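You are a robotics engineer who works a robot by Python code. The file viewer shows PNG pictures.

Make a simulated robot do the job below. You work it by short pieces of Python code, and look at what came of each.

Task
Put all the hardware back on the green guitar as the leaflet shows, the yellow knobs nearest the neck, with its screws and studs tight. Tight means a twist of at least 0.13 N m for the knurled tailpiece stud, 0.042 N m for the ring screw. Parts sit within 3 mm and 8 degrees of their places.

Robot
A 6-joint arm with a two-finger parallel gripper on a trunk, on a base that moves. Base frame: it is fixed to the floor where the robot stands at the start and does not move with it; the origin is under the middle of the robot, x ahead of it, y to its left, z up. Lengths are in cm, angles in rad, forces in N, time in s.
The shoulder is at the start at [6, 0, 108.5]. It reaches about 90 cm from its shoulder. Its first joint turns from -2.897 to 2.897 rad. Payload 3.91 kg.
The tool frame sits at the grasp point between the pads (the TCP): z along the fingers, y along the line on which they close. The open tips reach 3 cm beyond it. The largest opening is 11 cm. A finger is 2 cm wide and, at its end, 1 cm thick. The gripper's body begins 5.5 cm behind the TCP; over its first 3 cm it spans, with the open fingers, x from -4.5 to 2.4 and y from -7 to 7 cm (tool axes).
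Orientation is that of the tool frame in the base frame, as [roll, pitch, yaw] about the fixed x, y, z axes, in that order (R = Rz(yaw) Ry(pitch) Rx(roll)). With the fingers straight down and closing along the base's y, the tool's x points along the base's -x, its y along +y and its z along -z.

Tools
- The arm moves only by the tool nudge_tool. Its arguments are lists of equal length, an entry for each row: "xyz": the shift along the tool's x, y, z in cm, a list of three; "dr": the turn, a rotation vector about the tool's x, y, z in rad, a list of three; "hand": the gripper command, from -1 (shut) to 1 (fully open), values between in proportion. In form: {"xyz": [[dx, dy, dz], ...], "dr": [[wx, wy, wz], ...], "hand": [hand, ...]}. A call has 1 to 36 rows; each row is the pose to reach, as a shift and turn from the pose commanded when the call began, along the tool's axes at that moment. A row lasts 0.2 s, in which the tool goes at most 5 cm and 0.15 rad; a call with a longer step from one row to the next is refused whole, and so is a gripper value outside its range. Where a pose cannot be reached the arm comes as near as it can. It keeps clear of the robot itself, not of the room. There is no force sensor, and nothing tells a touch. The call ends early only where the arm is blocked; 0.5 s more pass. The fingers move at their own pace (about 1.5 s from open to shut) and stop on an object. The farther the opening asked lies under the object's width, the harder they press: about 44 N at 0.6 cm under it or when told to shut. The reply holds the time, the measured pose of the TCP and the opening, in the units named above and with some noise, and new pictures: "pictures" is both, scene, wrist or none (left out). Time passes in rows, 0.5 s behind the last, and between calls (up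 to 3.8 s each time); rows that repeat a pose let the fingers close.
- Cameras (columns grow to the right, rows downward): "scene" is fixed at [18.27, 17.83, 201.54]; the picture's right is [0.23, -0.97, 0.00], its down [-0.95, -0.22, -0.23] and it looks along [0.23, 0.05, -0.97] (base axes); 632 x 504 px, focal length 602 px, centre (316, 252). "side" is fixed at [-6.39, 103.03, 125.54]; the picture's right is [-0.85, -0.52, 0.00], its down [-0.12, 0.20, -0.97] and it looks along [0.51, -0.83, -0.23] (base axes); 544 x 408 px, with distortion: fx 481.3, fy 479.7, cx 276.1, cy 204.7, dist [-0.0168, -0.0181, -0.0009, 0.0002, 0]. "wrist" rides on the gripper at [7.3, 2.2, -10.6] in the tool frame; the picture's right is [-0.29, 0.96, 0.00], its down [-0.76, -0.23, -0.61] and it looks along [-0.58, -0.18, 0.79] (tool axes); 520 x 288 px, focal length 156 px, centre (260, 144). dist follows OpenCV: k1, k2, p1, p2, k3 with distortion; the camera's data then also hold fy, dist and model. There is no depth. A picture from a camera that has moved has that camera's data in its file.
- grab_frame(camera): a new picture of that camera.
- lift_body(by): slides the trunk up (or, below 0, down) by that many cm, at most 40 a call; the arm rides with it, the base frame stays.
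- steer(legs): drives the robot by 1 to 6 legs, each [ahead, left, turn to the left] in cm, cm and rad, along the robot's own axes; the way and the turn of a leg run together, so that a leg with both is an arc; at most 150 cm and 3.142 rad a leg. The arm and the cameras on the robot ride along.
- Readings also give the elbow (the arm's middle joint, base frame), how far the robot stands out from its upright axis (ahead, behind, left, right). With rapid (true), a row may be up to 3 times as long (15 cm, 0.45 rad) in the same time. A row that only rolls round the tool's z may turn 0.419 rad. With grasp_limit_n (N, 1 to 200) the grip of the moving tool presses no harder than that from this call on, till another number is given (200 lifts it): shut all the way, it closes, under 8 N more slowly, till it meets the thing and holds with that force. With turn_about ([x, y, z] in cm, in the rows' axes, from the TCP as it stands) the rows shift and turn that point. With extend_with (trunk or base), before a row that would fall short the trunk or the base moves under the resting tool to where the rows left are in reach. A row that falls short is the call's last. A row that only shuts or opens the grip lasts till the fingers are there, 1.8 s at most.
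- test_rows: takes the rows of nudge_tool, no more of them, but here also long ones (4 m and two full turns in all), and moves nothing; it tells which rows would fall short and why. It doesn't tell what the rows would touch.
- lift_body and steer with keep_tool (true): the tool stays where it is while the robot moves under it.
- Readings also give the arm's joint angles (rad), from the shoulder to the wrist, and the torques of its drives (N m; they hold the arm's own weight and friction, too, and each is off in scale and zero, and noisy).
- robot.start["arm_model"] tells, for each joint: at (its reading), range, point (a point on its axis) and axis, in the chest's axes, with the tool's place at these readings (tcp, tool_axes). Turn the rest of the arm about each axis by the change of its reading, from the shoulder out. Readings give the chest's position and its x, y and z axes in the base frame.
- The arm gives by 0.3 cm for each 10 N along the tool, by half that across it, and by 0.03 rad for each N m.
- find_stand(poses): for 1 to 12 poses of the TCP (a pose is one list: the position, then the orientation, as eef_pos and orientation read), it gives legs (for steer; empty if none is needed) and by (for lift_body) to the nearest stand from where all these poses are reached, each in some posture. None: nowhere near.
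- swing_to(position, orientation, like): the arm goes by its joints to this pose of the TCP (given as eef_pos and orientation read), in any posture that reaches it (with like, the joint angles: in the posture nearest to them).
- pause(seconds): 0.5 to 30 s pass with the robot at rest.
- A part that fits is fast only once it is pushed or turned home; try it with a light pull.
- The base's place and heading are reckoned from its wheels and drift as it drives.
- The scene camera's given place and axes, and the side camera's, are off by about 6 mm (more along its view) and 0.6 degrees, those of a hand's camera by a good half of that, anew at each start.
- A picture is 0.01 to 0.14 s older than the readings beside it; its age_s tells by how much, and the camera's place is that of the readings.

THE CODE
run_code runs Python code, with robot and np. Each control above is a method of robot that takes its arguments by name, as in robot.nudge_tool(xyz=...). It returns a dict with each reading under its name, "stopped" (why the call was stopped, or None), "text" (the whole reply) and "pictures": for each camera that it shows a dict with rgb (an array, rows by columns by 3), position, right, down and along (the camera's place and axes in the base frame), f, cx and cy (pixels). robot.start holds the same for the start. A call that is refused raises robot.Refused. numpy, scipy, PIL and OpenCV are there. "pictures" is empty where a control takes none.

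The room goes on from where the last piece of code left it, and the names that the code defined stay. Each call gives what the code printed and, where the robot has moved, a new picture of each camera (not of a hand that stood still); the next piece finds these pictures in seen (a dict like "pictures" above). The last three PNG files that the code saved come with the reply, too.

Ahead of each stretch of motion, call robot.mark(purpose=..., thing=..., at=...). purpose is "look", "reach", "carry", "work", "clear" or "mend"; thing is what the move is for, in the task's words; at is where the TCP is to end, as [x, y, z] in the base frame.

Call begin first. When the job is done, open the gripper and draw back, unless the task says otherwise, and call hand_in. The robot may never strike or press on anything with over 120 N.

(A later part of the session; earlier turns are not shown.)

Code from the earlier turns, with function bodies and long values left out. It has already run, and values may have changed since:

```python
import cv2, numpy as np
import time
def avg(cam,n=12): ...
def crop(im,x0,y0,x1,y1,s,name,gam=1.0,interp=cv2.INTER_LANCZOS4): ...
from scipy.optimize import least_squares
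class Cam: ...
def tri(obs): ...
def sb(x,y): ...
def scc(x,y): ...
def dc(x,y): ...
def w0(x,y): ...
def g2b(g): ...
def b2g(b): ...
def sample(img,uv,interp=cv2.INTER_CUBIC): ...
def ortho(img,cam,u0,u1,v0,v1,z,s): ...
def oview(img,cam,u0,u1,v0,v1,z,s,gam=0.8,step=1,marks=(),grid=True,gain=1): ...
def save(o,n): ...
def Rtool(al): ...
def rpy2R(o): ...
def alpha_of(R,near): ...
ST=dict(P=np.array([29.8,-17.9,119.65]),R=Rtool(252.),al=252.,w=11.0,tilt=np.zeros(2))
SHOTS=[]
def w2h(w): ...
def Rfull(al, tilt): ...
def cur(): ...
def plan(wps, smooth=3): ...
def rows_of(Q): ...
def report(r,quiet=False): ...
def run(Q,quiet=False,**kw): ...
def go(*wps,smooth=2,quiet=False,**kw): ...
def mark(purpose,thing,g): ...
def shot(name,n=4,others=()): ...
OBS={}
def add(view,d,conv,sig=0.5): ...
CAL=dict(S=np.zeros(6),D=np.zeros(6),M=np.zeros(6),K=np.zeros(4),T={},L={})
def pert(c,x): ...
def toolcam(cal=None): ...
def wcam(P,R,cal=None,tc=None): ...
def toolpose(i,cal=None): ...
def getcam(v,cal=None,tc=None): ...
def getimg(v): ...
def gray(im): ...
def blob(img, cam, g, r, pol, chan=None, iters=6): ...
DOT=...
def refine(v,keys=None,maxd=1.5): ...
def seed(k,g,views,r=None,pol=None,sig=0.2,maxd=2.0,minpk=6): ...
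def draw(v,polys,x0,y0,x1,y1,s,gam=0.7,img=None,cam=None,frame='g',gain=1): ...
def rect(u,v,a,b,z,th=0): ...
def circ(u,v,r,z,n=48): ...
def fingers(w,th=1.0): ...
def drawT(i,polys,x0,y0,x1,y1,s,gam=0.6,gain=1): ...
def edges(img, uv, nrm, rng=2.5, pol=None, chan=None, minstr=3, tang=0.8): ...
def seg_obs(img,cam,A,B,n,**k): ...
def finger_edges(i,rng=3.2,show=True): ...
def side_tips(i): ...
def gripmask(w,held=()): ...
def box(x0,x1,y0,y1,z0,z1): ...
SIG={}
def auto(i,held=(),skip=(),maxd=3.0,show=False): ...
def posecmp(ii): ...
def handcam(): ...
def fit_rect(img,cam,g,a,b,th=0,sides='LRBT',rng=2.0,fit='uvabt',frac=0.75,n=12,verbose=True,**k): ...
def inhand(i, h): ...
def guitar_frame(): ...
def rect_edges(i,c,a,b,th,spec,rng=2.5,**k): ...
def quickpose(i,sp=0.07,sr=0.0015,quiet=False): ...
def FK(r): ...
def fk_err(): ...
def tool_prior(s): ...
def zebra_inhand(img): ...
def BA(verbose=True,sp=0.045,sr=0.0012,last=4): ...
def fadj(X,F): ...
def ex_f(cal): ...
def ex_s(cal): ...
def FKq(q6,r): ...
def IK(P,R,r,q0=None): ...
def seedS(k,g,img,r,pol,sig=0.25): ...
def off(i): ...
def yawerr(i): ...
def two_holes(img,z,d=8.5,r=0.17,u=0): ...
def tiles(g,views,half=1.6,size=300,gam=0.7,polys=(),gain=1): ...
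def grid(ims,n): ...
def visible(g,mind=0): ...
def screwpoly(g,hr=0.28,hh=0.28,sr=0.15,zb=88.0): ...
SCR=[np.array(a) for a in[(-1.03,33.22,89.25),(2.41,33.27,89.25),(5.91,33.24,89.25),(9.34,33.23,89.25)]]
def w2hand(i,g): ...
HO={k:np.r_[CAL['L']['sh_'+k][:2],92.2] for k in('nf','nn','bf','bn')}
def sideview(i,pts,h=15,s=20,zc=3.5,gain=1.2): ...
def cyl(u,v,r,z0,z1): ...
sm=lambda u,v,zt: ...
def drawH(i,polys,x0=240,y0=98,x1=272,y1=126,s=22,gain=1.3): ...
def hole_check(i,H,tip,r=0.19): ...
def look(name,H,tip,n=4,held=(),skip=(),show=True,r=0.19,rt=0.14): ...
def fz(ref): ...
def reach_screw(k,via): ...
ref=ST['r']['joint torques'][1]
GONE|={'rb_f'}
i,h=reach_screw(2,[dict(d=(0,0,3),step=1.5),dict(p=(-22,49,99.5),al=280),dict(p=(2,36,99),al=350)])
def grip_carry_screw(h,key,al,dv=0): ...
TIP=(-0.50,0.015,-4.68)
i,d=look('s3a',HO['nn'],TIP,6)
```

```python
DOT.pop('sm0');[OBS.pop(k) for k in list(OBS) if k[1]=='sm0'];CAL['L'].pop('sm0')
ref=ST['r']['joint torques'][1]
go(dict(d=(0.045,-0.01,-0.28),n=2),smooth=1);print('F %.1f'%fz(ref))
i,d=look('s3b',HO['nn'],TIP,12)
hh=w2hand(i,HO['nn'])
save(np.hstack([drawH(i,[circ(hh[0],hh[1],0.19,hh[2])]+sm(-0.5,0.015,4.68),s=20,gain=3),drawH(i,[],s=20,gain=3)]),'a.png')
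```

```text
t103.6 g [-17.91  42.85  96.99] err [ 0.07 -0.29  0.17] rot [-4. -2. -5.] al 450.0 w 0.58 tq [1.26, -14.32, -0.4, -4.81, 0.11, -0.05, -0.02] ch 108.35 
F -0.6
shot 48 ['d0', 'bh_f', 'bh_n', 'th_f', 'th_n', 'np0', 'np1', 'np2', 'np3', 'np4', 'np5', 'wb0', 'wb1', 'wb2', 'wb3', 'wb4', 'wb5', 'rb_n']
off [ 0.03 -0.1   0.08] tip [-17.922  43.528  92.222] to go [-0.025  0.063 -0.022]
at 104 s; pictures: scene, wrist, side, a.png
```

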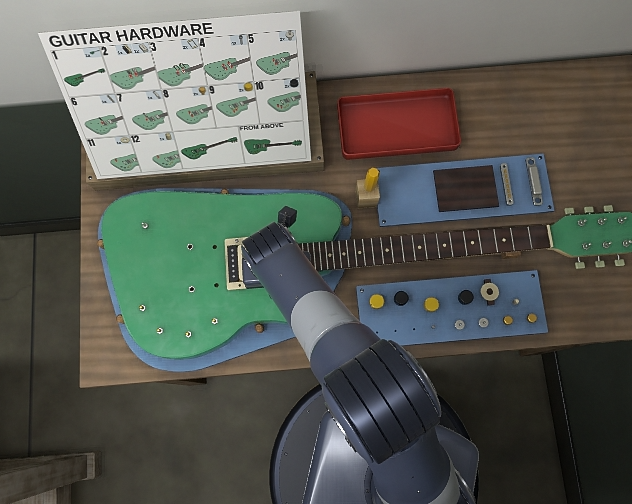

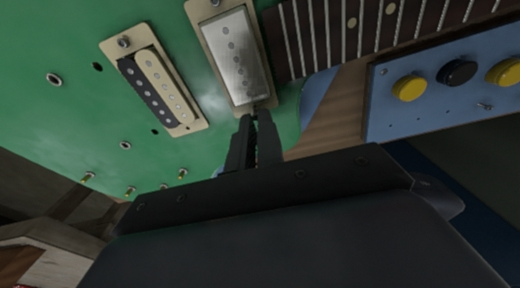

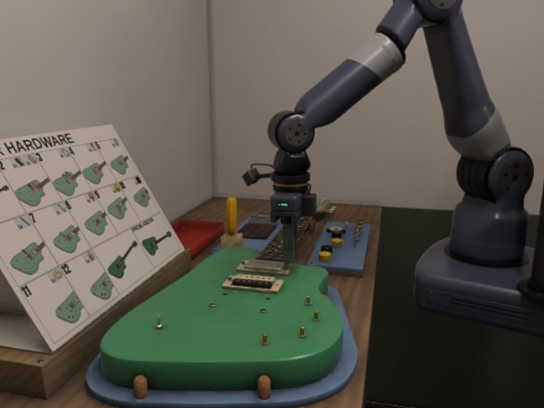

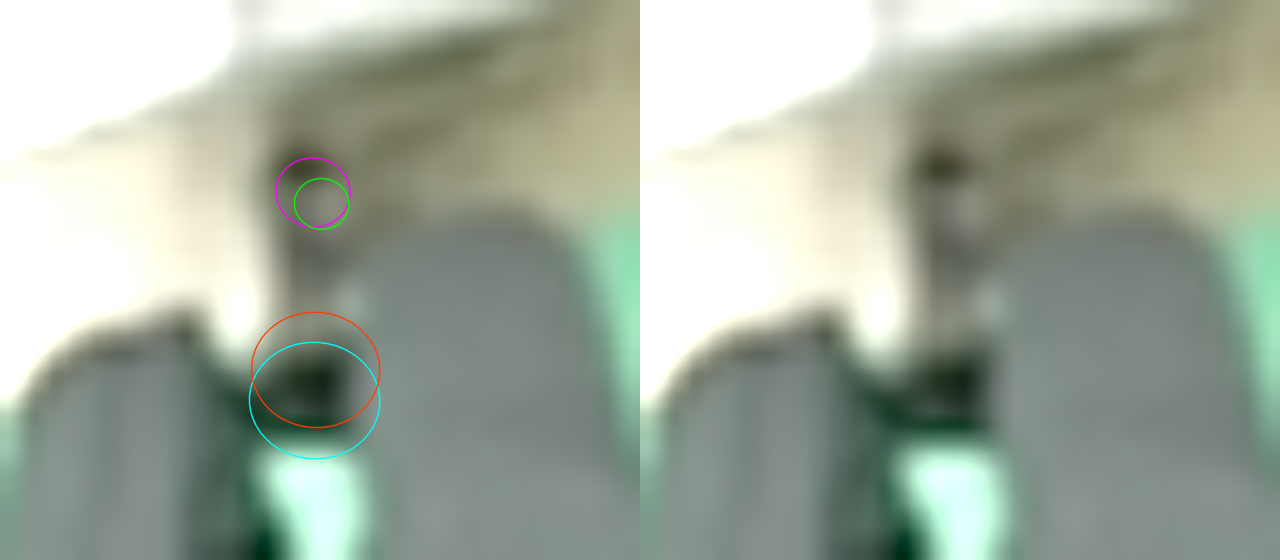

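```python
go(dict(d=(-0.015,0.055,0)),dict(d=(0,0,-0.32),step=0.16),smooth=1);print('F %.1f'%fz(ref))
i,d=look('s3c',HO['nn'],TIP,4)
if fz(ref)<3 and np.hypot(*d[:2])<0.09:
    go(dict(d=(d[0]*.6,d[1]*.6,-0.2)),dict(d=(0,0,-(1.3-d[2]-0.2)),step=0.22),smooth=1);print('F %.1f'%fz(ref))
    i,d=look('s3d',HO['nn'],TIP,4)
```

```text
t104.7 g [-17.8   43.18  96.69] err [ 0.2  -0.01  0.19] rot [-4. -2. -5.] al 450.0 w 0.58 tq [0.53, -14.25, -0.37, -4.78, 0.05, -0.09, 0.04] ch 108.35 
F -0.4
shot 49 ['d0', 'bh_f', 'bh_n', 'th_f', 'th_n', 'np0', 'np1', 'np3', 'np4', 'np5', 'wb0', 'wb1', 'wb2', 'wb3', 'wb4', 'wb5', 'rb_n']
off [ 0.08 -0.02  0.17] tip [-17.888  43.66   91.987] to go [-0.06  -0.069  0.213]
at 105 s; pictures: scene, wrist, side, a.png
```

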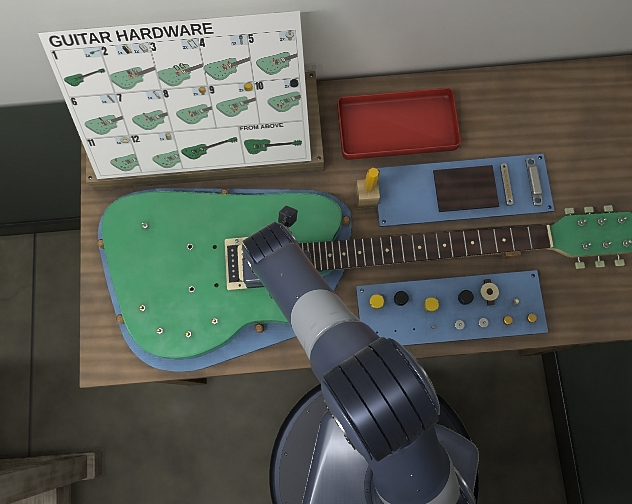

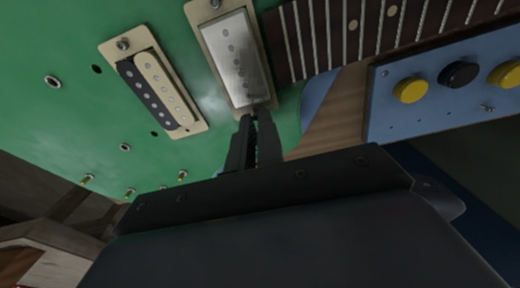

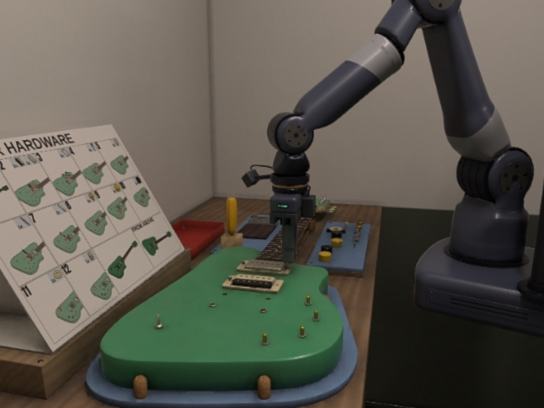

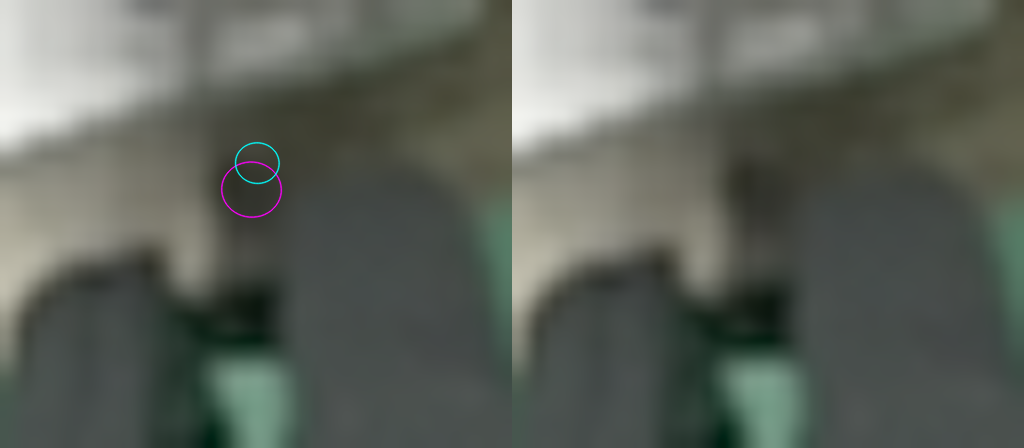

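```python
go(dict(d=(-0.03,-0.03,-0.15)),dict(d=(0,0,-0.45),step=0.22),smooth=1);print('F %.1f'%fz(ref))
i,d=look('s3d',HO['nn'],TIP,4,show=False)
if fz(ref)<3 and np.hypot(*d[:2])<0.1:
    go(dict(d=(0,0,-(1.3-d[2])),step=0.25),smooth=1);print('F %.1f'%fz(ref))
    i,d=look('s3e',HO['nn'],TIP,4)
```

```text
t105.6 g [-17.88  43.04  96.35] err [ 0.14 -0.12  0.45] rot [-2. -2. -5.] al 450.0 w 0.58 tq [0.86, -11.17, -0.43, -3.28, 0.04, -0.2, 0.03] ch 108.37 
F 6.9
shot 50 ['d0', 'bh_f', 'bh_n', 'th_f', 'th_n', 'np0', 'np3', 'np4', 'np5', 'wb0', 'wb1', 'wb2', 'wb3', 'wb4', 'wb5', 'rb_n']
off [ 0.03 -0.03  0.41] tip [-17.972  43.633  91.63 ] to go [ 0.025 -0.042  0.57 ]
at 106 s; pictures: scene, wrist, side
```

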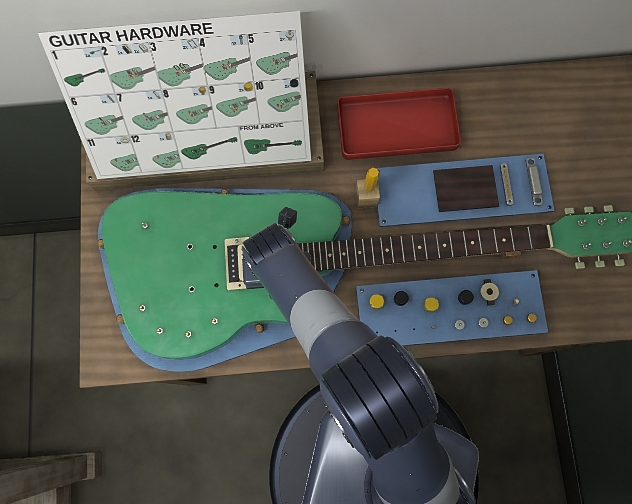

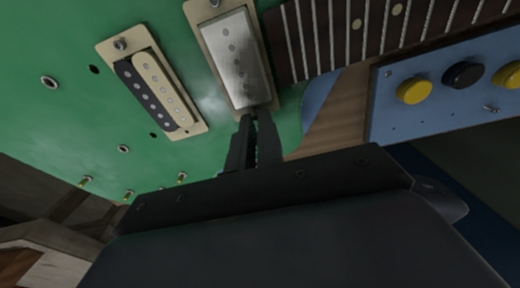

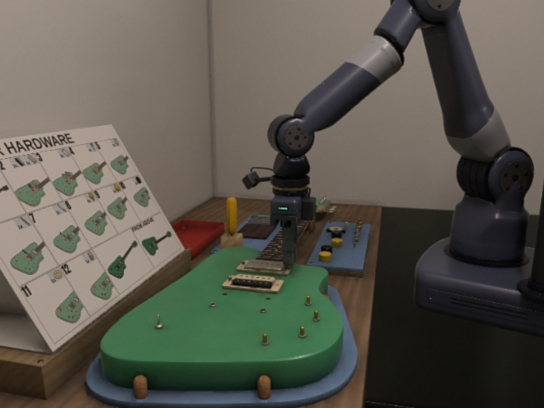

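```python
mark('mend','ring screw',(-17.95,43.05,95.5))
go(dict(d=(0,-0.02,0.17)),dict(d=(0.01,-0.05,0)),smooth=1);print('F %.1f'%fz(ref))
i,d=look('s3e',HO['nn'],TIP,4,show=False)
```

```text
t106.1 g [-17.89  43.03  96.35] err [ 0.13 -0.06  0.28] rot [-2. -2. -5.] al 450.0 w 0.58 tq [0.69, -13.58, -0.48, -3.88, 0.12, 0.17, 0.03] ch 108.35 
F 1.2
shot 51 ['d0', 'bh_f', 'bh_n', 'th_f', 'th_n', 'np0', 'np1', 'np2', 'np3', 'np4', 'np5', 'wb0', 'wb1', 'wb2', 'wb3', 'wb4', 'wb5', 'rb_n']
off [-0.    0.04  0.24] tip [-17.989  43.629  91.627] to go [ 0.041 -0.038  0.573]
at 106 s; pictures: scene, wrist, side
```

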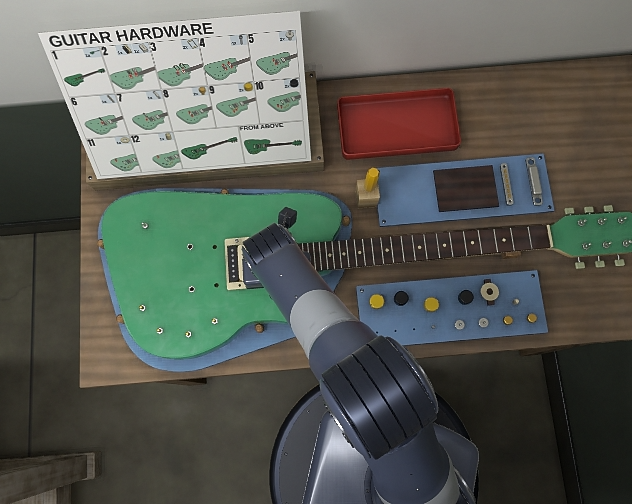

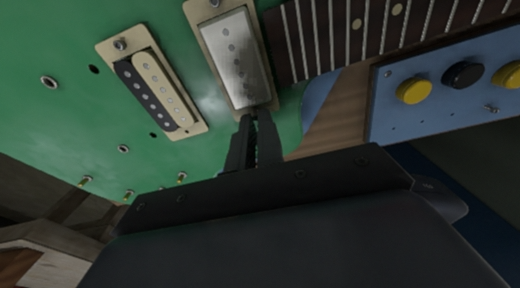

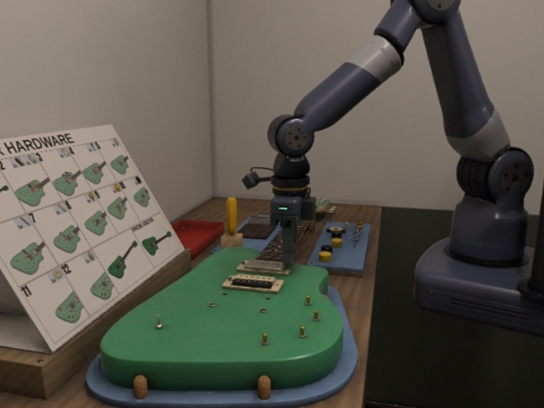

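```python
go(dict(d=(0.01,0.0,0.15)),smooth=1);print('F %.1f'%fz(ref))
i,d=look('s3f',HO['nn'],TIP,4,show=False)
if np.hypot(d[0],d[1]-0.02)<0.045:
    go(dict(d=(0,0,-0.3),step=0.15),smooth=1);print('F %.1f'%fz(ref))
    i,d=look('s3g',HO['nn'],TIP,4,show=False)
```

```text
t106.5 g [-17.88  42.99  96.37] err [ 0.13 -0.11  0.15] rot [-4. -2. -5.] al 450.0 w 0.58 tq [0.96, -14.57, -0.37, -4.85, 0.15, 0.1, -0.05] ch 108.35 
F -1.2
shot 52 ['d0', 'bh_f', 'bh_n', 'th_f', 'th_n', 'np0', 'np1', 'np2', 'np3', 'np4', 'np5', 'wb0', 'wb1', 'wb2', 'wb3', 'wb4', 'wb5', 'rb_n']
off [ 0.  -0.   0.1] tip [-17.97   43.577  91.643] to go [0.022 0.014 0.557]
t107.0 g [-17.97  42.98  96.3 ] err [ 0.04 -0.12  0.38] rot [-2. -2. -5.] al 450.0 w 0.58 tq [0.71, -11.11, -0.35, -3.03, 0.07, -0.15, 0.06] ch 108.37 
F 7.0
shot 53 ['d0', 'bh_f', 'bh_n', 'th_f', 'th_n', 'np0', 'np2', 'np3', 'np4', 'np5', 'wb0', 'wb1', 'wb2', 'wb3', 'wb4', 'wb5', 'rb_n']
off [ 0.01 -0.03  0.39] tip [-17.973  43.559  91.632] to go [0.026 0.032 0.568]
at 107 s; pictures: scene, wrist, side
```

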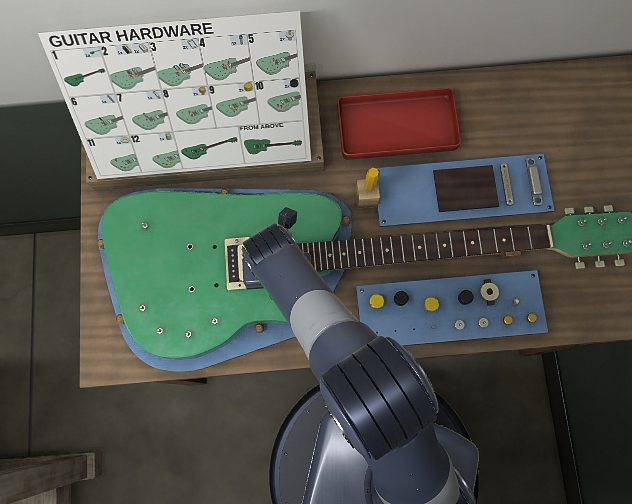

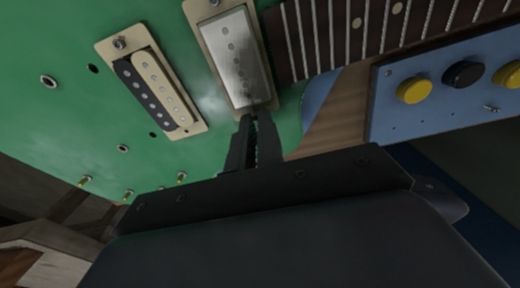

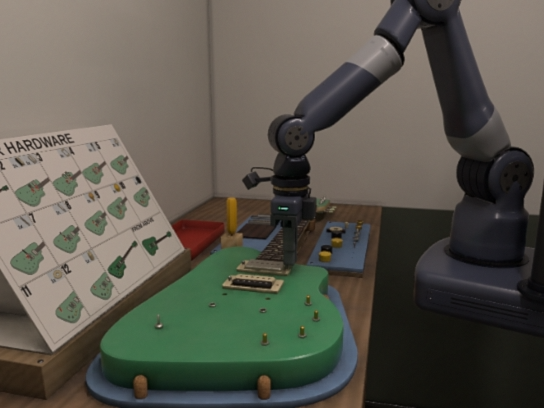

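```python
for j in (36,37,38,39,44,45,49,50,51,52):   # keep the adjustment small
    for k in [k for k in OBS if k[0]==j]: del OBS[k]
t0=time.time();BA(last=3);print(time.time()-t0)
for k in ['sh_nf','sh_nn','sh_bf','sh_bn','bh_f','bh_n','th_f','th_n','np0','np5','rb_n','rb_f']: print(k,CAL['L'][k].round(3),CAL['sd']['L'][k].round(3))
for v in('S',0,6,13,14):
    if (v,'sh_nn') in OBS: print(v,b2g(getcam(v).onz(OBS[(v,'sh_nn')][0],CAL['L']['sh_nn'][2])).round(3))
hc=handcam()
for j in (40,53): print(j,inhand(j,TIP))
for j in (41,43): print(j,blob(getimg(j),getcam(j),(-17.97,43.58,92.2),0.19,-1))
for j in (41,47,48,53):
    fit_rect(getimg(j),getcam(j),(-17.97,47.82,92.2),4.81,9.8,sides='L',fit='ut',frac=0.7)
save(np.hstack([oview(getimg(j),getcam(j),-21,-15,42,53.5,92.2,80,step=.5,gain=1.6,marks=[(*CAL['L']['sh_nn'][:2],0.19),(*CAL['L']['sh_nf'][:2],0.19)]) for j in(41,47,53)]),'a.png')
```

```text
cost 159.2 1558
M [-0.328   0.1892  0.2548 -0.0047 -0.0026  0.0111] +- [0.0209 0.0172 0.0914 0.0006 0.0013 0.0006]
K [ 0.1406  0.0105 -0.0093 -0.    ] +- [0.1914 0.1395 0.215  0.0004]
F [-0.0284  0.0963 -0.0136] +- [0.0257 0.0185 0.0771]
47 18 rms 0.55 [('np1', 1.1), ('np2', 0.9), ('np3', 1.5), ('np4', 0.7)] [-0.0164  0.0093 -0.0026 -0.0005  0.0001  0.0004]
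48 18 rms 0.80 [('np0', 2.3), ('np1', 2.0), ('np2', 1.1), ('np3', 0.8)] [ 0.0257  0.0085  0.0053  0.0001 -0.0001  0.0004]
53 17 rms 0.62 [('np3', 2.3)] [-0.0138 -0.007   0.0307 -0.0001  0.0001  0.0007]
10.718650817871094
sh_nf [-18.001  52.066  91.602] [0.021 0.024 0.092]
sh_nn [-17.955  43.589  91.604] [0.017 0.017 0.092]
sh_bf [-25.989  52.06   91.602] [0.042 0.04  0.092]
sh_bn [-25.959  43.557  91.602] [0.022 0.019 0.092]
bh_f [-30.39   51.462  91.602] [0.023 0.016 0.092]
bh_n [-30.362  44.075  91.601] [0.026 0.017 0.092]
th_f [-34.985  51.837  91.897] [0.031 0.019 0.093]
th_n [-34.951  43.661  91.896] [0.034 0.02  0.093]
np0 [-17.993  45.358  92.824] [0.013 0.012 0.091]
np5 [-17.972  50.358  92.825] [0.011 0.012 0.091]
rb_n [-25.964  43.583  92.198] [0.042 0.029 0.108]
rb_f [-25.962  52.052  92.225] [0.058 0.065 0.176]
S [-17.94   43.617  91.604]
0 [-17.964  43.551  91.604]
6 [-17.95   43.597  91.604]
13 [-17.965  43.599  91.604]
14 [-17.948  43.585  91.604]
40 [-18.0149  52.1179  90.7588]
53 [-17.9841  43.555   91.6111]
41 (array([-17.62  ,  43.3907,  92.2   ]), np.float32(-38.838295))
43 (array([-18.0181,  43.6004,  92.2   ]), np.float32(99.2825))
rect u -18.000 v 47.820 a 4.810 b 9.800 th -0.14 deg z 92.20 rms 0.11 {'L': 12}
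rect u -18.004 v 47.820 a 4.810 b 9.800 th -0.02 deg z 92.20 rms 0.09 {'L': 11}
rect u -18.002 v 47.820 a 4.810 b 9.800 th -0.14 deg z 92.20 rms 0.09 {'L': 12}
rect u -18.005 v 47.820 a 4.810 b 9.800 th -0.04 deg z 92.20 rms 0.09 {'L': 11}
at 107 s; pictures: a.png
```

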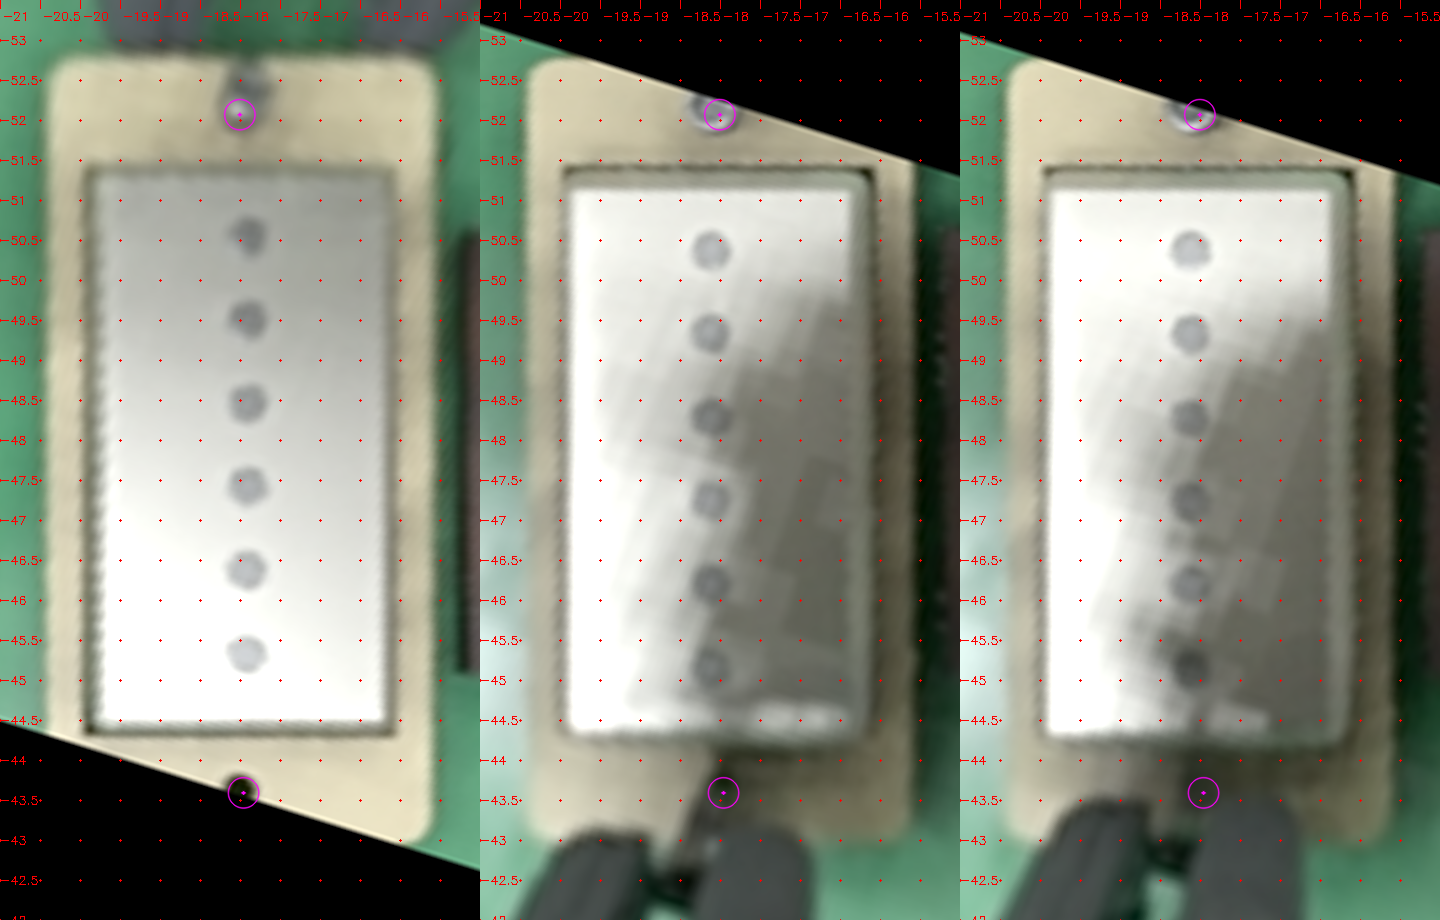

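```python
def blob(img,cam,g,r,pol,chan=None,iters=6):
    g=np.array(g,float); X=g2b(g)
    px=((X-cam.C)@cam.R[:,2])/cam.f
    rr=np.hypot(r,1.3*px); h=2.2*rr; s=16/h
    im=gray(img) if chan is None else img@np.array(chan,np.float32)
    im=np.log(im+8)*100 if pol<0 else im
    for it in range(iters):
        o,U,V=ortho(im,cam,g[0]-h,g[0]+h,g[1]-h,g[1]+h,g[2],s)
        d=np.hypot(U-g[0],V-g[1]); o=o*pol; an=(d>1.35*rr)&(d<1.9*rr)
        A=np.stack([np.ones_like(U),U-g[0],V-g[1]],-1); w=np.ones(an.sum())
        for k in range(3):
            co=np.linalg.lstsq(A[an]*w[:,None],o[an]*w,rcond=None)[0]; e=o[an]-A[an]@co; sg=1.5*np.median(abs(e))+.3; w=1/np.sqrt(1+(e/sg)**2)
        o=o-A@co; pk=o[d<0.7*rr].mean()
        w=np.clip(o-0.15*abs(pk),0,abs(pk)*0.8)*np.clip((1.45*rr-d)/(0.4*rr),0,1)
        if w.sum()<=0: return None,0
        g[0]=(w*U).sum()/w.sum(); g[1]=(w*V).sum()/w.sum()
    blob.q=pk/sg
    return g,pk
def auto(i,held=(),skip=(),maxd=3.0,show=False,quiet=False,minq=5):
    c=getcam(i); img=getimg(i); m=gripmask(SHOTS[i]['log']['r']['grip_width'],held); dt=cv2.distanceTransform(1-m,cv2.DIST_L2,3); got={}
    for k in [k for k in OBS if k[0]==i and k[1] in DOT]: del OBS[k]
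    for k,(r,pol) in DOT.items():
        if k in GONE or k in skip or k not in CAL['L']: continue
        X=g2b(CAL['L'][k]); dep=(X-c.C)@c.R[:,2]; dist=np.linalg.norm(X-c.C)
        if dep<3 or (c.C[2]-X[2])/dist<0.42 or dist>45: continue
        uv=c.proj(X); rp=2*r*c.f/dep+3
        if not(rp<uv[0]<520-rp and rp<uv[1]<288-rp) or dt[int(uv[1]),int(uv[0])]<rp: continue
        g,pk=blob(img,c,CAL['L'][k],r,pol)
        if g is None or pk<8 or blob.q<minq: continue
        u2=c.proj(g2b(g))
        if np.linalg.norm(u2-uv)<maxd: got[k]=(u2,u2-uv,blob.q)
    for k,(u2,d,q) in got.items(): OBS[(i,k)]=(u2,np.hypot(SIG.get(k,0.22),3/q))
    if not quiet: print('shot',i,{k:(*np.round(d,1).tolist(),int(q)) for k,(u,d,q) in got.items()} if show else ' '.join(got))
for j in (47,48,49,50,51,52,53):
    auto(j,show=j==53);quickpose(j,quiet=j!=53);print(j,inhand(j,TIP).round(3))
for j in (49,50,51,52):
    for k in [k for k in OBS if k[0]==j]: del OBS[k]
```

```text
shot 47 bh_f bh_n th_f th_n np1 np2 np3 np4 np5 wb0 wb1 wb2 wb3 wb4 wb5 rb_n
47 [-17.996  43.591  92.538]
shot 48 bh_f bh_n th_f th_n np0 np1 np2 np3 np4 np5 wb0 wb1 wb2 wb3 wb4 wb5 rb_n
48 [-17.894  43.527  92.231]
shot 49 bh_f bh_n th_f th_n np0 np1 np2 np3 np4 np5 wb0 wb1 wb2 wb3 wb4 wb5 rb_n
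49 [-17.873  43.653  91.989]
shot 50 bh_f bh_n th_f th_n np1 np2 np3 np4 np5 wb0 wb1 wb2 wb3 wb4 wb5 rb_n
50 [-17.961  43.631  91.629]
shot 51 d0 bh_f bh_n th_f th_n np1 np2 np3 np4 np5 wb0 wb1 wb2 wb3 wb4 wb5 rb_n
51 [-17.967  43.622  91.625]
shot 52 bh_f bh_n th_f th_n np0 np1 np3 np4 np5 wb0 wb1 wb2 wb3 wb4 wb5 rb_n
52 [-17.947  43.574  91.648]
shot 53 {'bh_f': (0.1, 0.1, 130), 'bh_n': (-0.1, -0.0, 95), 'th_f': (0.1, 0.1, 8), 'th_n': (-0.1, -0.1, 16), 'np0': (-0.3, -0.1, 5), 'np3': (-0.4, 0.3, 6), 'np4': (-0.3, 0.3, 10), 'np5': (-0.5, 0.0, 13), 'wb0': (-0.0, -0.0, 55), 'wb1': (-0.0, 0.0, 57), 'wb2': (-0.1, -0.0, 60), 'wb3': (-0.2, -0.1, 61), 'wb4': (-0.1, -0.1, 63), 'wb5': (-0.1, 0.0, 67), 'rb_n': (0.0, 0.1, 52)}
quickpose [-0.0098 -0.0301  0.0465  0.0003 -0.0001  0.0003] res/sig [-0.2, -0.0, 0.1, -0.1, 0.0, 0.0, 0.4, 0.2, 0.0, 0.2, 0.3, -0.6, 0.0, -0.6, 0.6, 0.1, -0.3, -0.0, -0.4, -0.1, -0.1, 0.2, 0.3, 0.3, 0.1, 0.5, 0.0, 0.1, -0.5, -0.4]
53 [-17.962  43.553  91.627]
at 107 s; pictures: none, as the robot has not moved
```

```python
go(dict(d=(0.0,0.0,0.32)),dict(d=(0.06,0.02,0)),smooth=1);print('F %.1f'%fz(ref))
i,d=look('s3h',HO['nn'],TIP,4,show=False)
go(dict(d=(0,0,-0.3),step=0.15),smooth=1);print('F %.1f'%fz(ref))
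i,d=look('s3i',HO['nn'],TIP,4,show=False)
```

```text
t107.7 g [-17.84  42.86  96.35] err [ 0.11 -0.26  0.11] rot [-4. -2. -5.] al 450.0 w 0.58 tq [1.23, -14.88, -0.43, -4.64, 0.12, -0.05, -0.02] ch 108.35 
F -1.9
shot 54 bh_f bh_n th_f th_n np1 np2 np3 np4 np5 wb0 wb1 wb2 wb3 wb4 wb5 rb_n
off [ 0.07 -0.14  0.1 ] tip [-17.86   43.46   91.654] to go [-0.088  0.131  0.546]
t108.4 g [-17.88  42.95  96.01] err [ 0.06 -0.17  0.07] rot [-4. -2. -5.] al 450.0 w 0.58 tq [0.56, -14.44, -0.3, -4.45, 0.03, 0.0, 0.06] ch 108.35 
F -0.9
shot 55 d0 bh_f bh_n th_f th_n np2 np3 np4 np5 wb0 wb1 wb2 wb3 wb4 wb5 rb_n
off [ 0.08 -0.09  0.11] tip [-17.847  43.515  91.366] to go [-0.101  0.076  0.834]
at 108 s; pictures: scene, wrist, side
```

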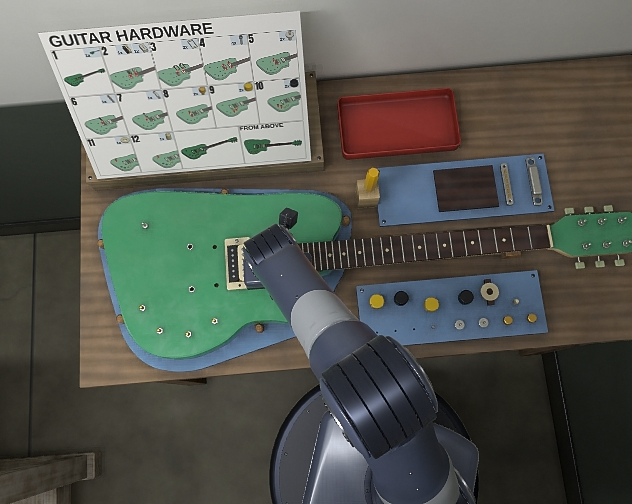

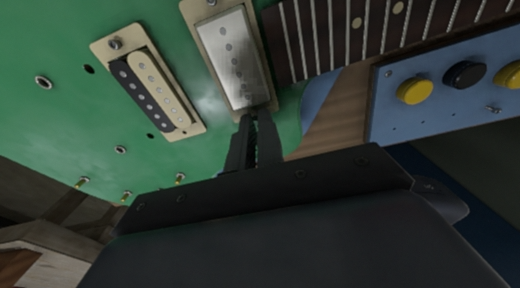

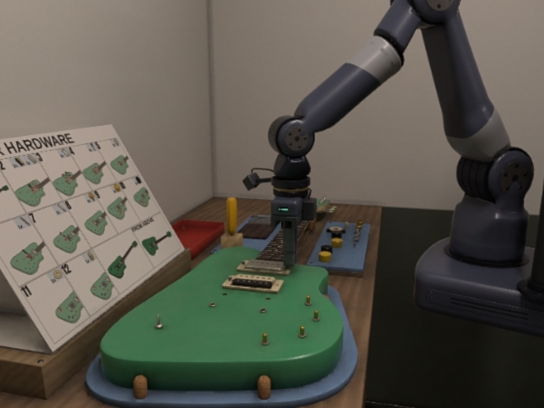

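```python
mark('carry','ring screw',(-17.9,43.05,95.55))
go(dict(d=(0,0.01,-0.47),step=0.24),smooth=1);print('F %.1f'%fz(ref))
i,d=look('s3j',HO['nn'],TIP,4,show=False)
assert fz(ref)<4
mark('clear','ring screw',(-18,43,98))
go(dict(w=1.6),smooth=1,quiet=True)
GONE|={'sh_nn'}
SCR[3]=np.array([9.34,33.21,89.25])
i,h=reach_screw(3,[dict(d=(0,0,3),step=1.5),dict(p=(-14,41,99.3),al=440),dict(p=(5,35,99),al=370)])
```

```text
t109.1 g [-17.84  43.03  95.64] err [ 0.11 -0.1   0.17] rot [-4. -2. -5.] al 450.0 w 0.58 tq [1.06, -14.41, -0.33, -4.7, 0.07, -0.06, 0.01] ch 108.35 
F -0.8
shot 56 d0 bh_f bh_n th_f th_n np2 np3 np4 np5 wb0 wb1 wb2 wb3 wb4 wb5 rb_n
off [ 0.07 -0.03  0.19] tip [-17.856  43.584  90.983] to go [-0.092  0.007  1.217]
t113.9 g [ 8.91 33.22 92.14] err [ 0.2  -0.04  0.31] rot [-1. -7.  2.] al 360.0 w 1.57 tq [0.8, -10.47, -0.35, -2.57, 0.04, -0.01, 0.03] ch 108.53 
shot 57 {'d4': (-0.3, 0.2, 38), 'd5': (-0.5, 0.2, 42)}
head in hand [-0.436  0.038 -2.817] off [ 0.18 -0.01  0.23]
at 114 s; pictures: scene, wrist, side, a.png
```

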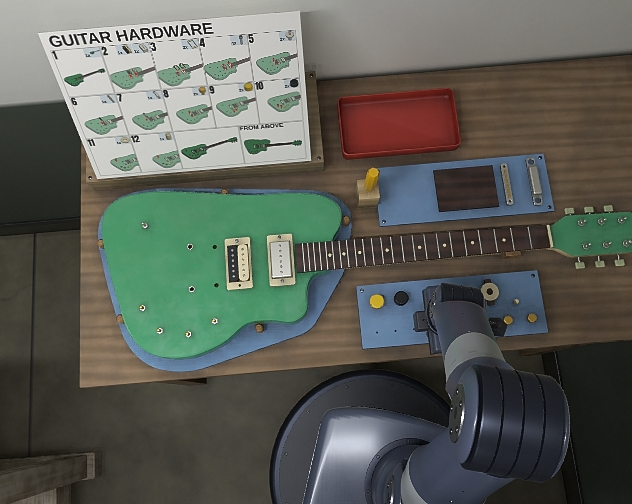

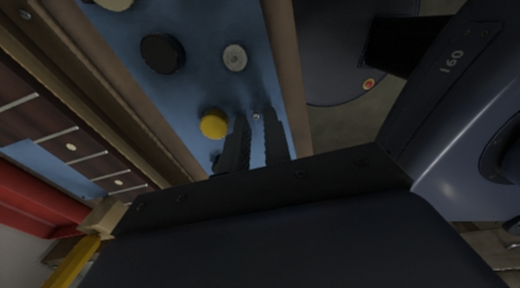

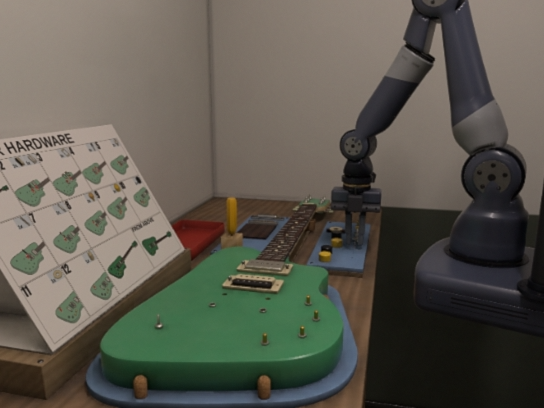

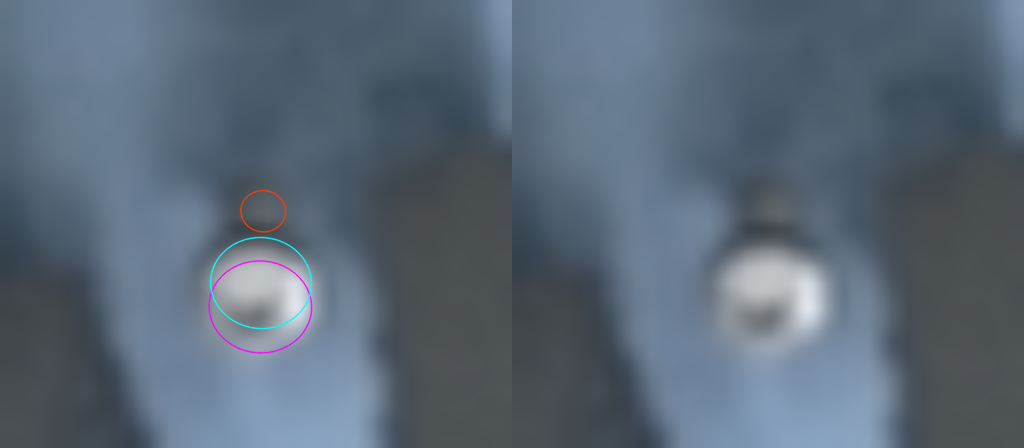

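```python
go(dict(d=(-0.03,0,-0.24),w=1.2),dict(w=0.0),smooth=1,grasp_limit_n=20)
H=HO['bn'];p=np.array([H[0]-0.03,H[1]-0.5+0.08,97.05])
mark('carry','ring screw',p-[0,0,1.5])
go(dict(d=(0,0,1.2),step=0.5),dict(z=96,step=1.6))
s=shot('s4a',10);i=len(SHOTS)-1
save(np.vstack([np.hstack([drawH(j,sm(-0.49,0.0,4.68),s=20,gain=1.6),drawH(j,[],s=20,gain=1.6)]) for j in(34,i)]),'a.png')
```

```text
t114.8 g [ 8.94 33.11 91.86] err [ 0.26 -0.15  0.27] rot [1. 0. 3.] al 360.0 w 0.59 tq [1.13, -9.9, -0.42, -1.84, 0.08, 0.19, 0.0] ch 108.54 
t117.1 g [ 8.67 33.02 96.12] err [-0.01 -0.24  0.12] rot [-1. -0.  3.] al 360.0 w 0.60 tq [0.68, -8.4, -0.33, -4.04, 0.03, 0.0, 0.04] ch 108.53
at 117 s; pictures: scene, wrist, side, a.png
```

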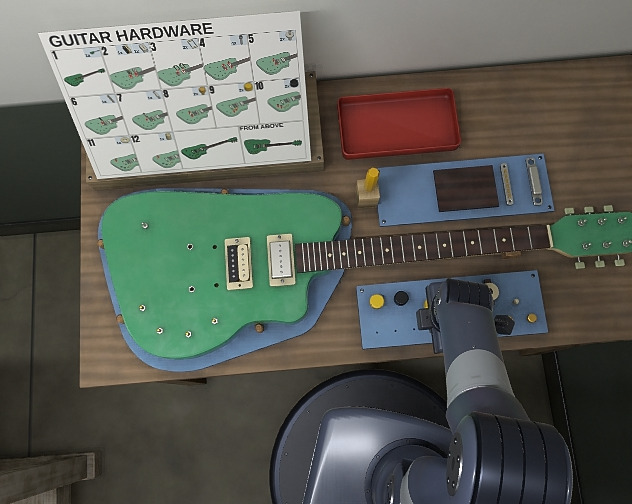

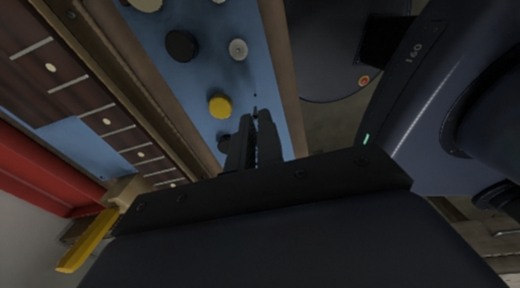

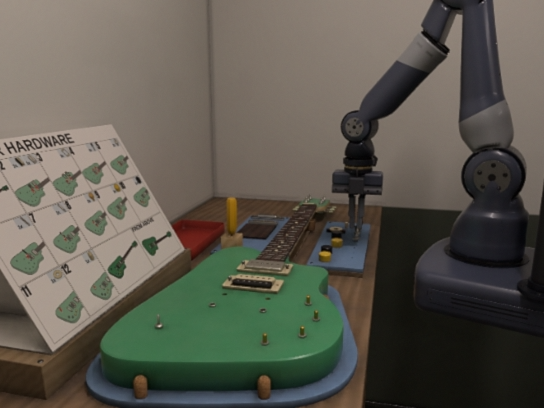

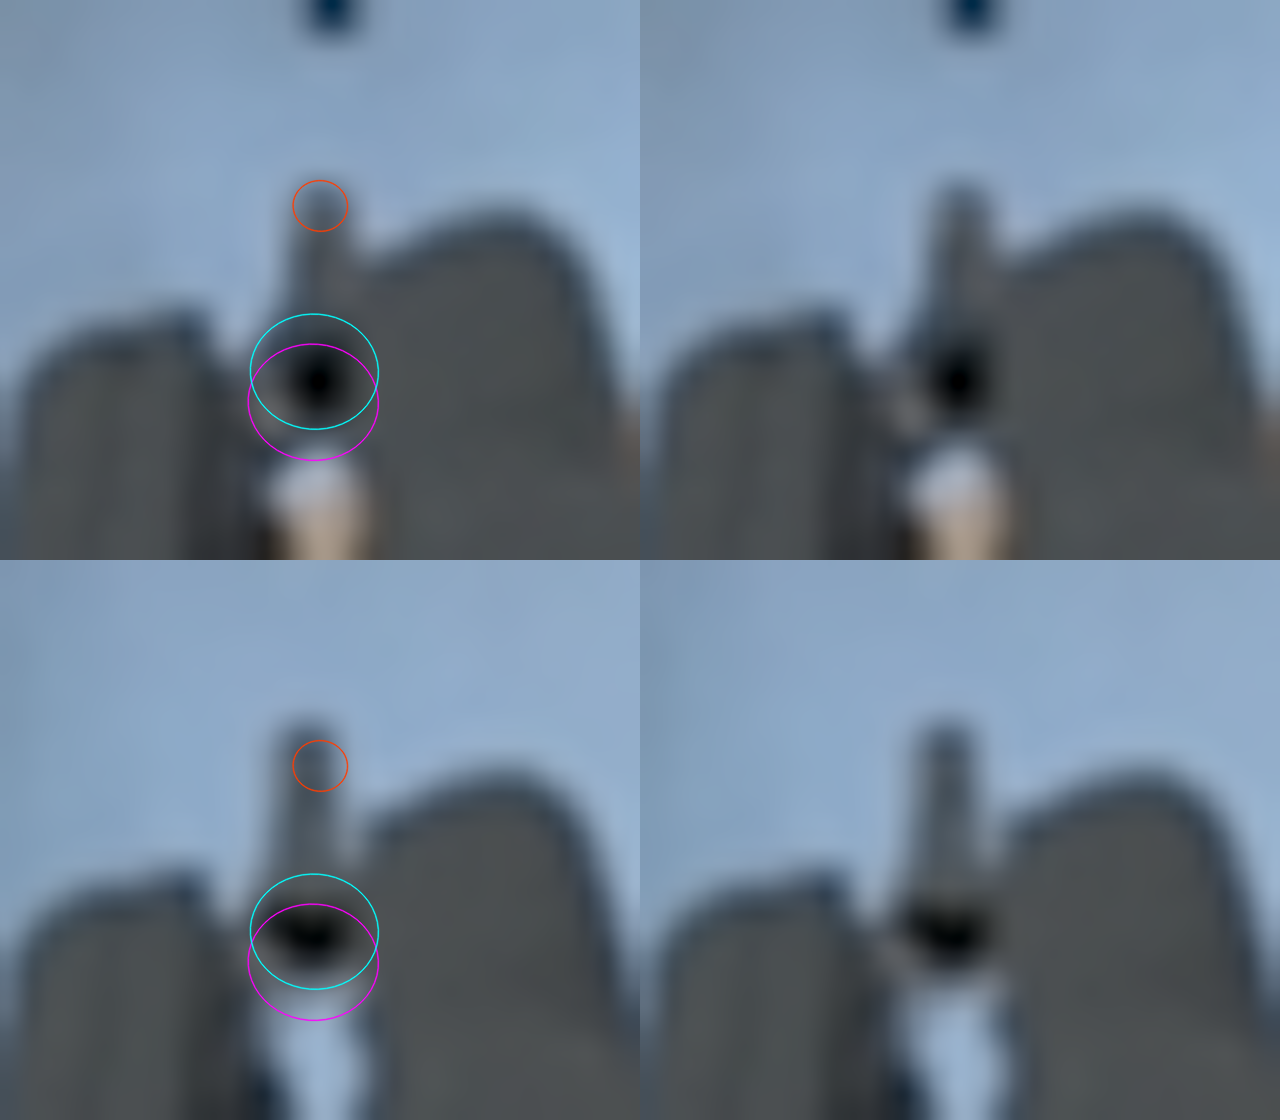

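```python
hc=handcam()
TIP=tuple(b2g(hc.onz(hc.proj(g2b((-0.49,0.0,-4.68)))+[-0.78,-1.1],-4.68)));print(TIP)
H=HO['bn']=np.r_[CAL['L']['sh_bn'][:2],92.2]
R=Rtool(450);tw=b2g(R@[-TIP[0],TIP[1],-TIP[2]]);p=H-tw+[-0.03,0.06,0.25];print(p)
go(dict(p=(2,37,99.3),al=380),dict(p=(p[0]+1.5,p[1]-1,99.3),al=445),dict(p=p+[0,0,1],al=450,step=1.5),dict(p=p,step=0.5))
ref=ST['r']['joint torques'][1]
i,d=look('s4b',H,TIP,8,skip=['rb_n'])
```

```text
(np.float64(-0.628895060297608), np.float64(-0.038117967896686956), np.float64(-4.68))
[-25.9512  42.9885  97.13  ]
t120.9 g [-25.93  42.99  97.12] err [ 0.03 -0.   -0.01] rot [ 0.  2. -2.] al 450.0 w 0.60 tq [1.02, -16.44, -0.34, -5.13, 0.04, 0.03, 0.02] ch 108.43 
shot 59 bh_f bh_n th_f th_n np0 np1 np2 np3 wb0 wb1 wb2 wb3 wb4 wb5
off [-0.03 -0.07  0.01] tip [-26.029  43.546  92.46 ] to go [ 0.07   0.011 -0.26 ]
at 121 s; pictures: scene, wrist, side, a.png
```

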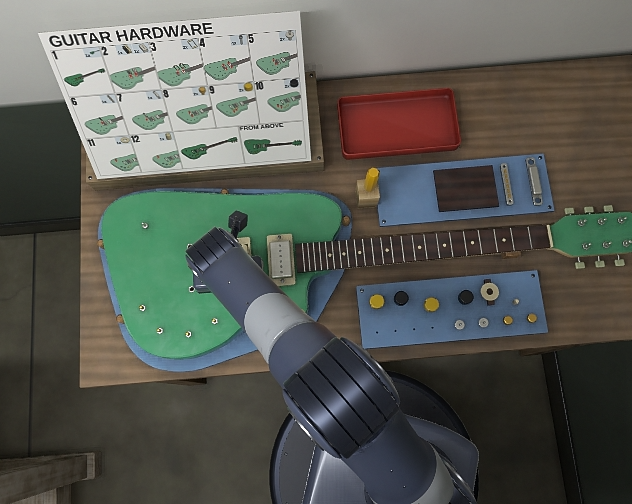

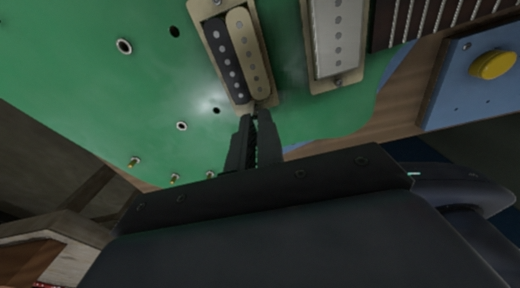

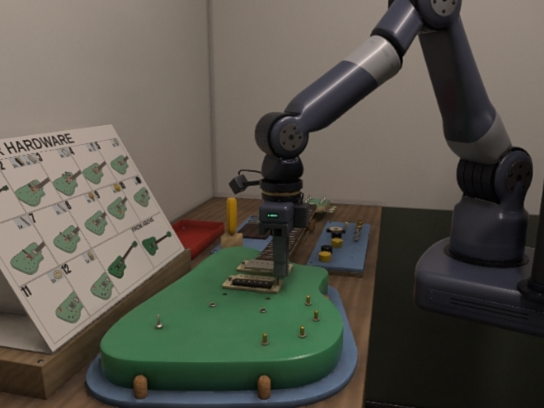

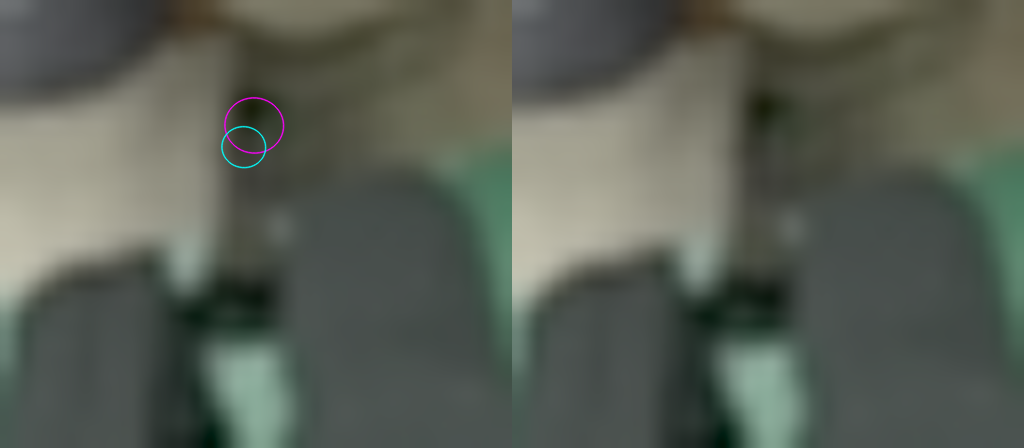

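```python
go(dict(d=(0.045,0.015,-0.12)),dict(d=(0,0,-0.4),step=0.2),smooth=1);print('F %.1f'%fz(ref))
i,d=look('s4c',H,TIP,4,skip=['rb_n'],show=False)
if fz(ref)<3:
    go(dict(d=(d[0]*.6,d[1]*.6,-0.1)),dict(d=(0,0,-(0.82-d[2]-0.1)),step=0.2),smooth=1);print('F %.1f'%fz(ref))
    i,d=look('s4d',H,TIP,4,skip=['rb_n'],show=False)
```

```text
t121.7 g [-25.97  42.92  96.62] err [-0.06 -0.09  0.01] rot [ 0.  2. -2.] al 450.0 w 0.60 tq [0.88, -16.01, -0.39, -5.08, 0.06, -0.06, -0.01] ch 108.43 
F 0.9
shot 60 bh_f bh_n th_f th_n np0 np1 np2 np3 wb0 wb1 wb2 wb3 wb4 wb5
off [-0.05 -0.05  0.01] tip [-26.005  43.581  91.943] to go [ 0.046 -0.023  0.257]
t123.2 g [-25.76  42.82  96.12] err [ 0.12 -0.17  0.07] rot [ 2.  4. -2.] al 450.0 w 0.60 tq [1.0, -16.27, -0.4, -4.63, 0.08, 0.27, 0.0] ch 108.43 
F 0.4
shot 61 bh_f bh_n th_f th_n np0 np1 np2 np3 wb0 wb1 wb2 wb3 wb4 wb5
off [ 0.05 -0.06  0.05] tip [-25.88   43.568  91.413] to go [-0.079 -0.01   0.787]
at 123 s; pictures: scene, wrist, side
```

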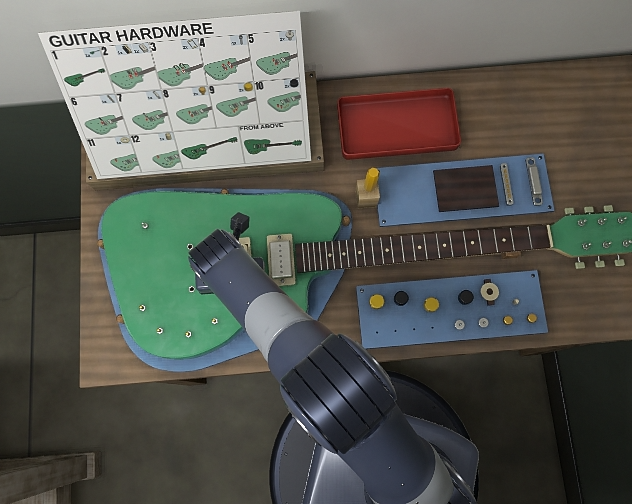

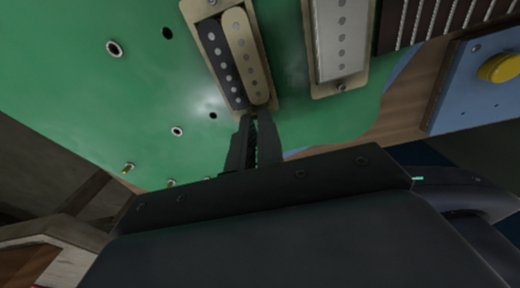

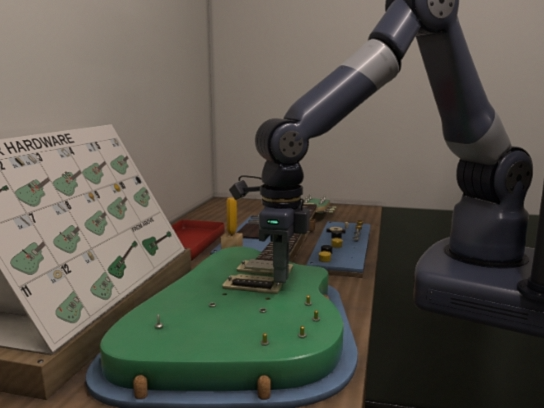

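```python
go(dict(d=(-0.03,0,-0.47),step=0.24),smooth=1);print('F %.1f'%fz(ref))
mark('clear','ring screw',(-26,43,98))
go(dict(w=1.6),smooth=1,quiet=True)
GONE|={'rb_n'}
def octa(u,v,R,z,ph=0): t=np.radians(ph)+np.arange(9)*np.pi/4; return np.stack([u+R*np.cos(t),v+R*np.sin(t),np.full(9,z)],1)
print(CAL['L']['sdtop'])
def fit_poly(obs,fn,p0,free,rng=2.5,n=6,**k):
    # obs: list of (view,[segment indices]); fn(p)-> list of (A,B) in G
    p=np.array(p0,float)
    for it in range(3):
        E=[]
        for v,idx in obs:
            c=getcam(v);S=fn(p)
            for j in idx:
                A,B=np.array(S[j]);X,uv,nr,o,st=seg_obs(getimg(v),c,g2b(A+(B-A)*.2),g2b(A+(B-A)*.8),n,rng=rng if it==0 else 1.8,**k)
                if len(uv): E.append((c,j,uv))
        def res(x):
            q=p.copy();q[free]=x;S=fn(q);o=[]
            for c,j,uv in E:
                A,B=c.proj(g2b(np.array(S[j])));d=(B-A)/np.linalg.norm(B-A);o.append((uv-A)@[-d[1],d[0]])
            return np.concatenate(o)
        so=least_squares(res,p[free],loss='soft_l1',f_scale=0.3);p[free]=so.x
    print('fit',p.round(3),'rms %.2f n %d'%(so.fun.std(),len(so.fun)));return p
SD=np.array([0.15,60.38,100.68])
pol=[octa(SD[0],SD[1],0.86,SD[2]),octa(SD[0],SD[1],1.1,SD[2]-0.5),octa(SD[0],SD[1],1.1,93.2),[SD-[0,0,8],SD-[0,0,10]]]
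ims=tiles(SD,[3,4],1.6,450,polys=pol)+tiles(SD-[0,0,4],['S'],3.5,450,polys=pol)+tiles(SD-[0,0,5],['D',43,58],6.5,450,polys=pol,gain=1.4)
save(grid(ims,3),'a.png')
```

```text
t123.9 g [-25.91  42.85  95.57] err [ 0.   -0.14 -0.01] rot [ 2.  5. -1.] al 450.0 w 0.59 tq [1.07, -15.52, -0.37, -4.24, -0.15, 0.71, 0.06] ch 108.43 
F 2.0
[  0.032   60.3846 100.6736]
at 125 s; pictures: scene, wrist, side, a.png
```

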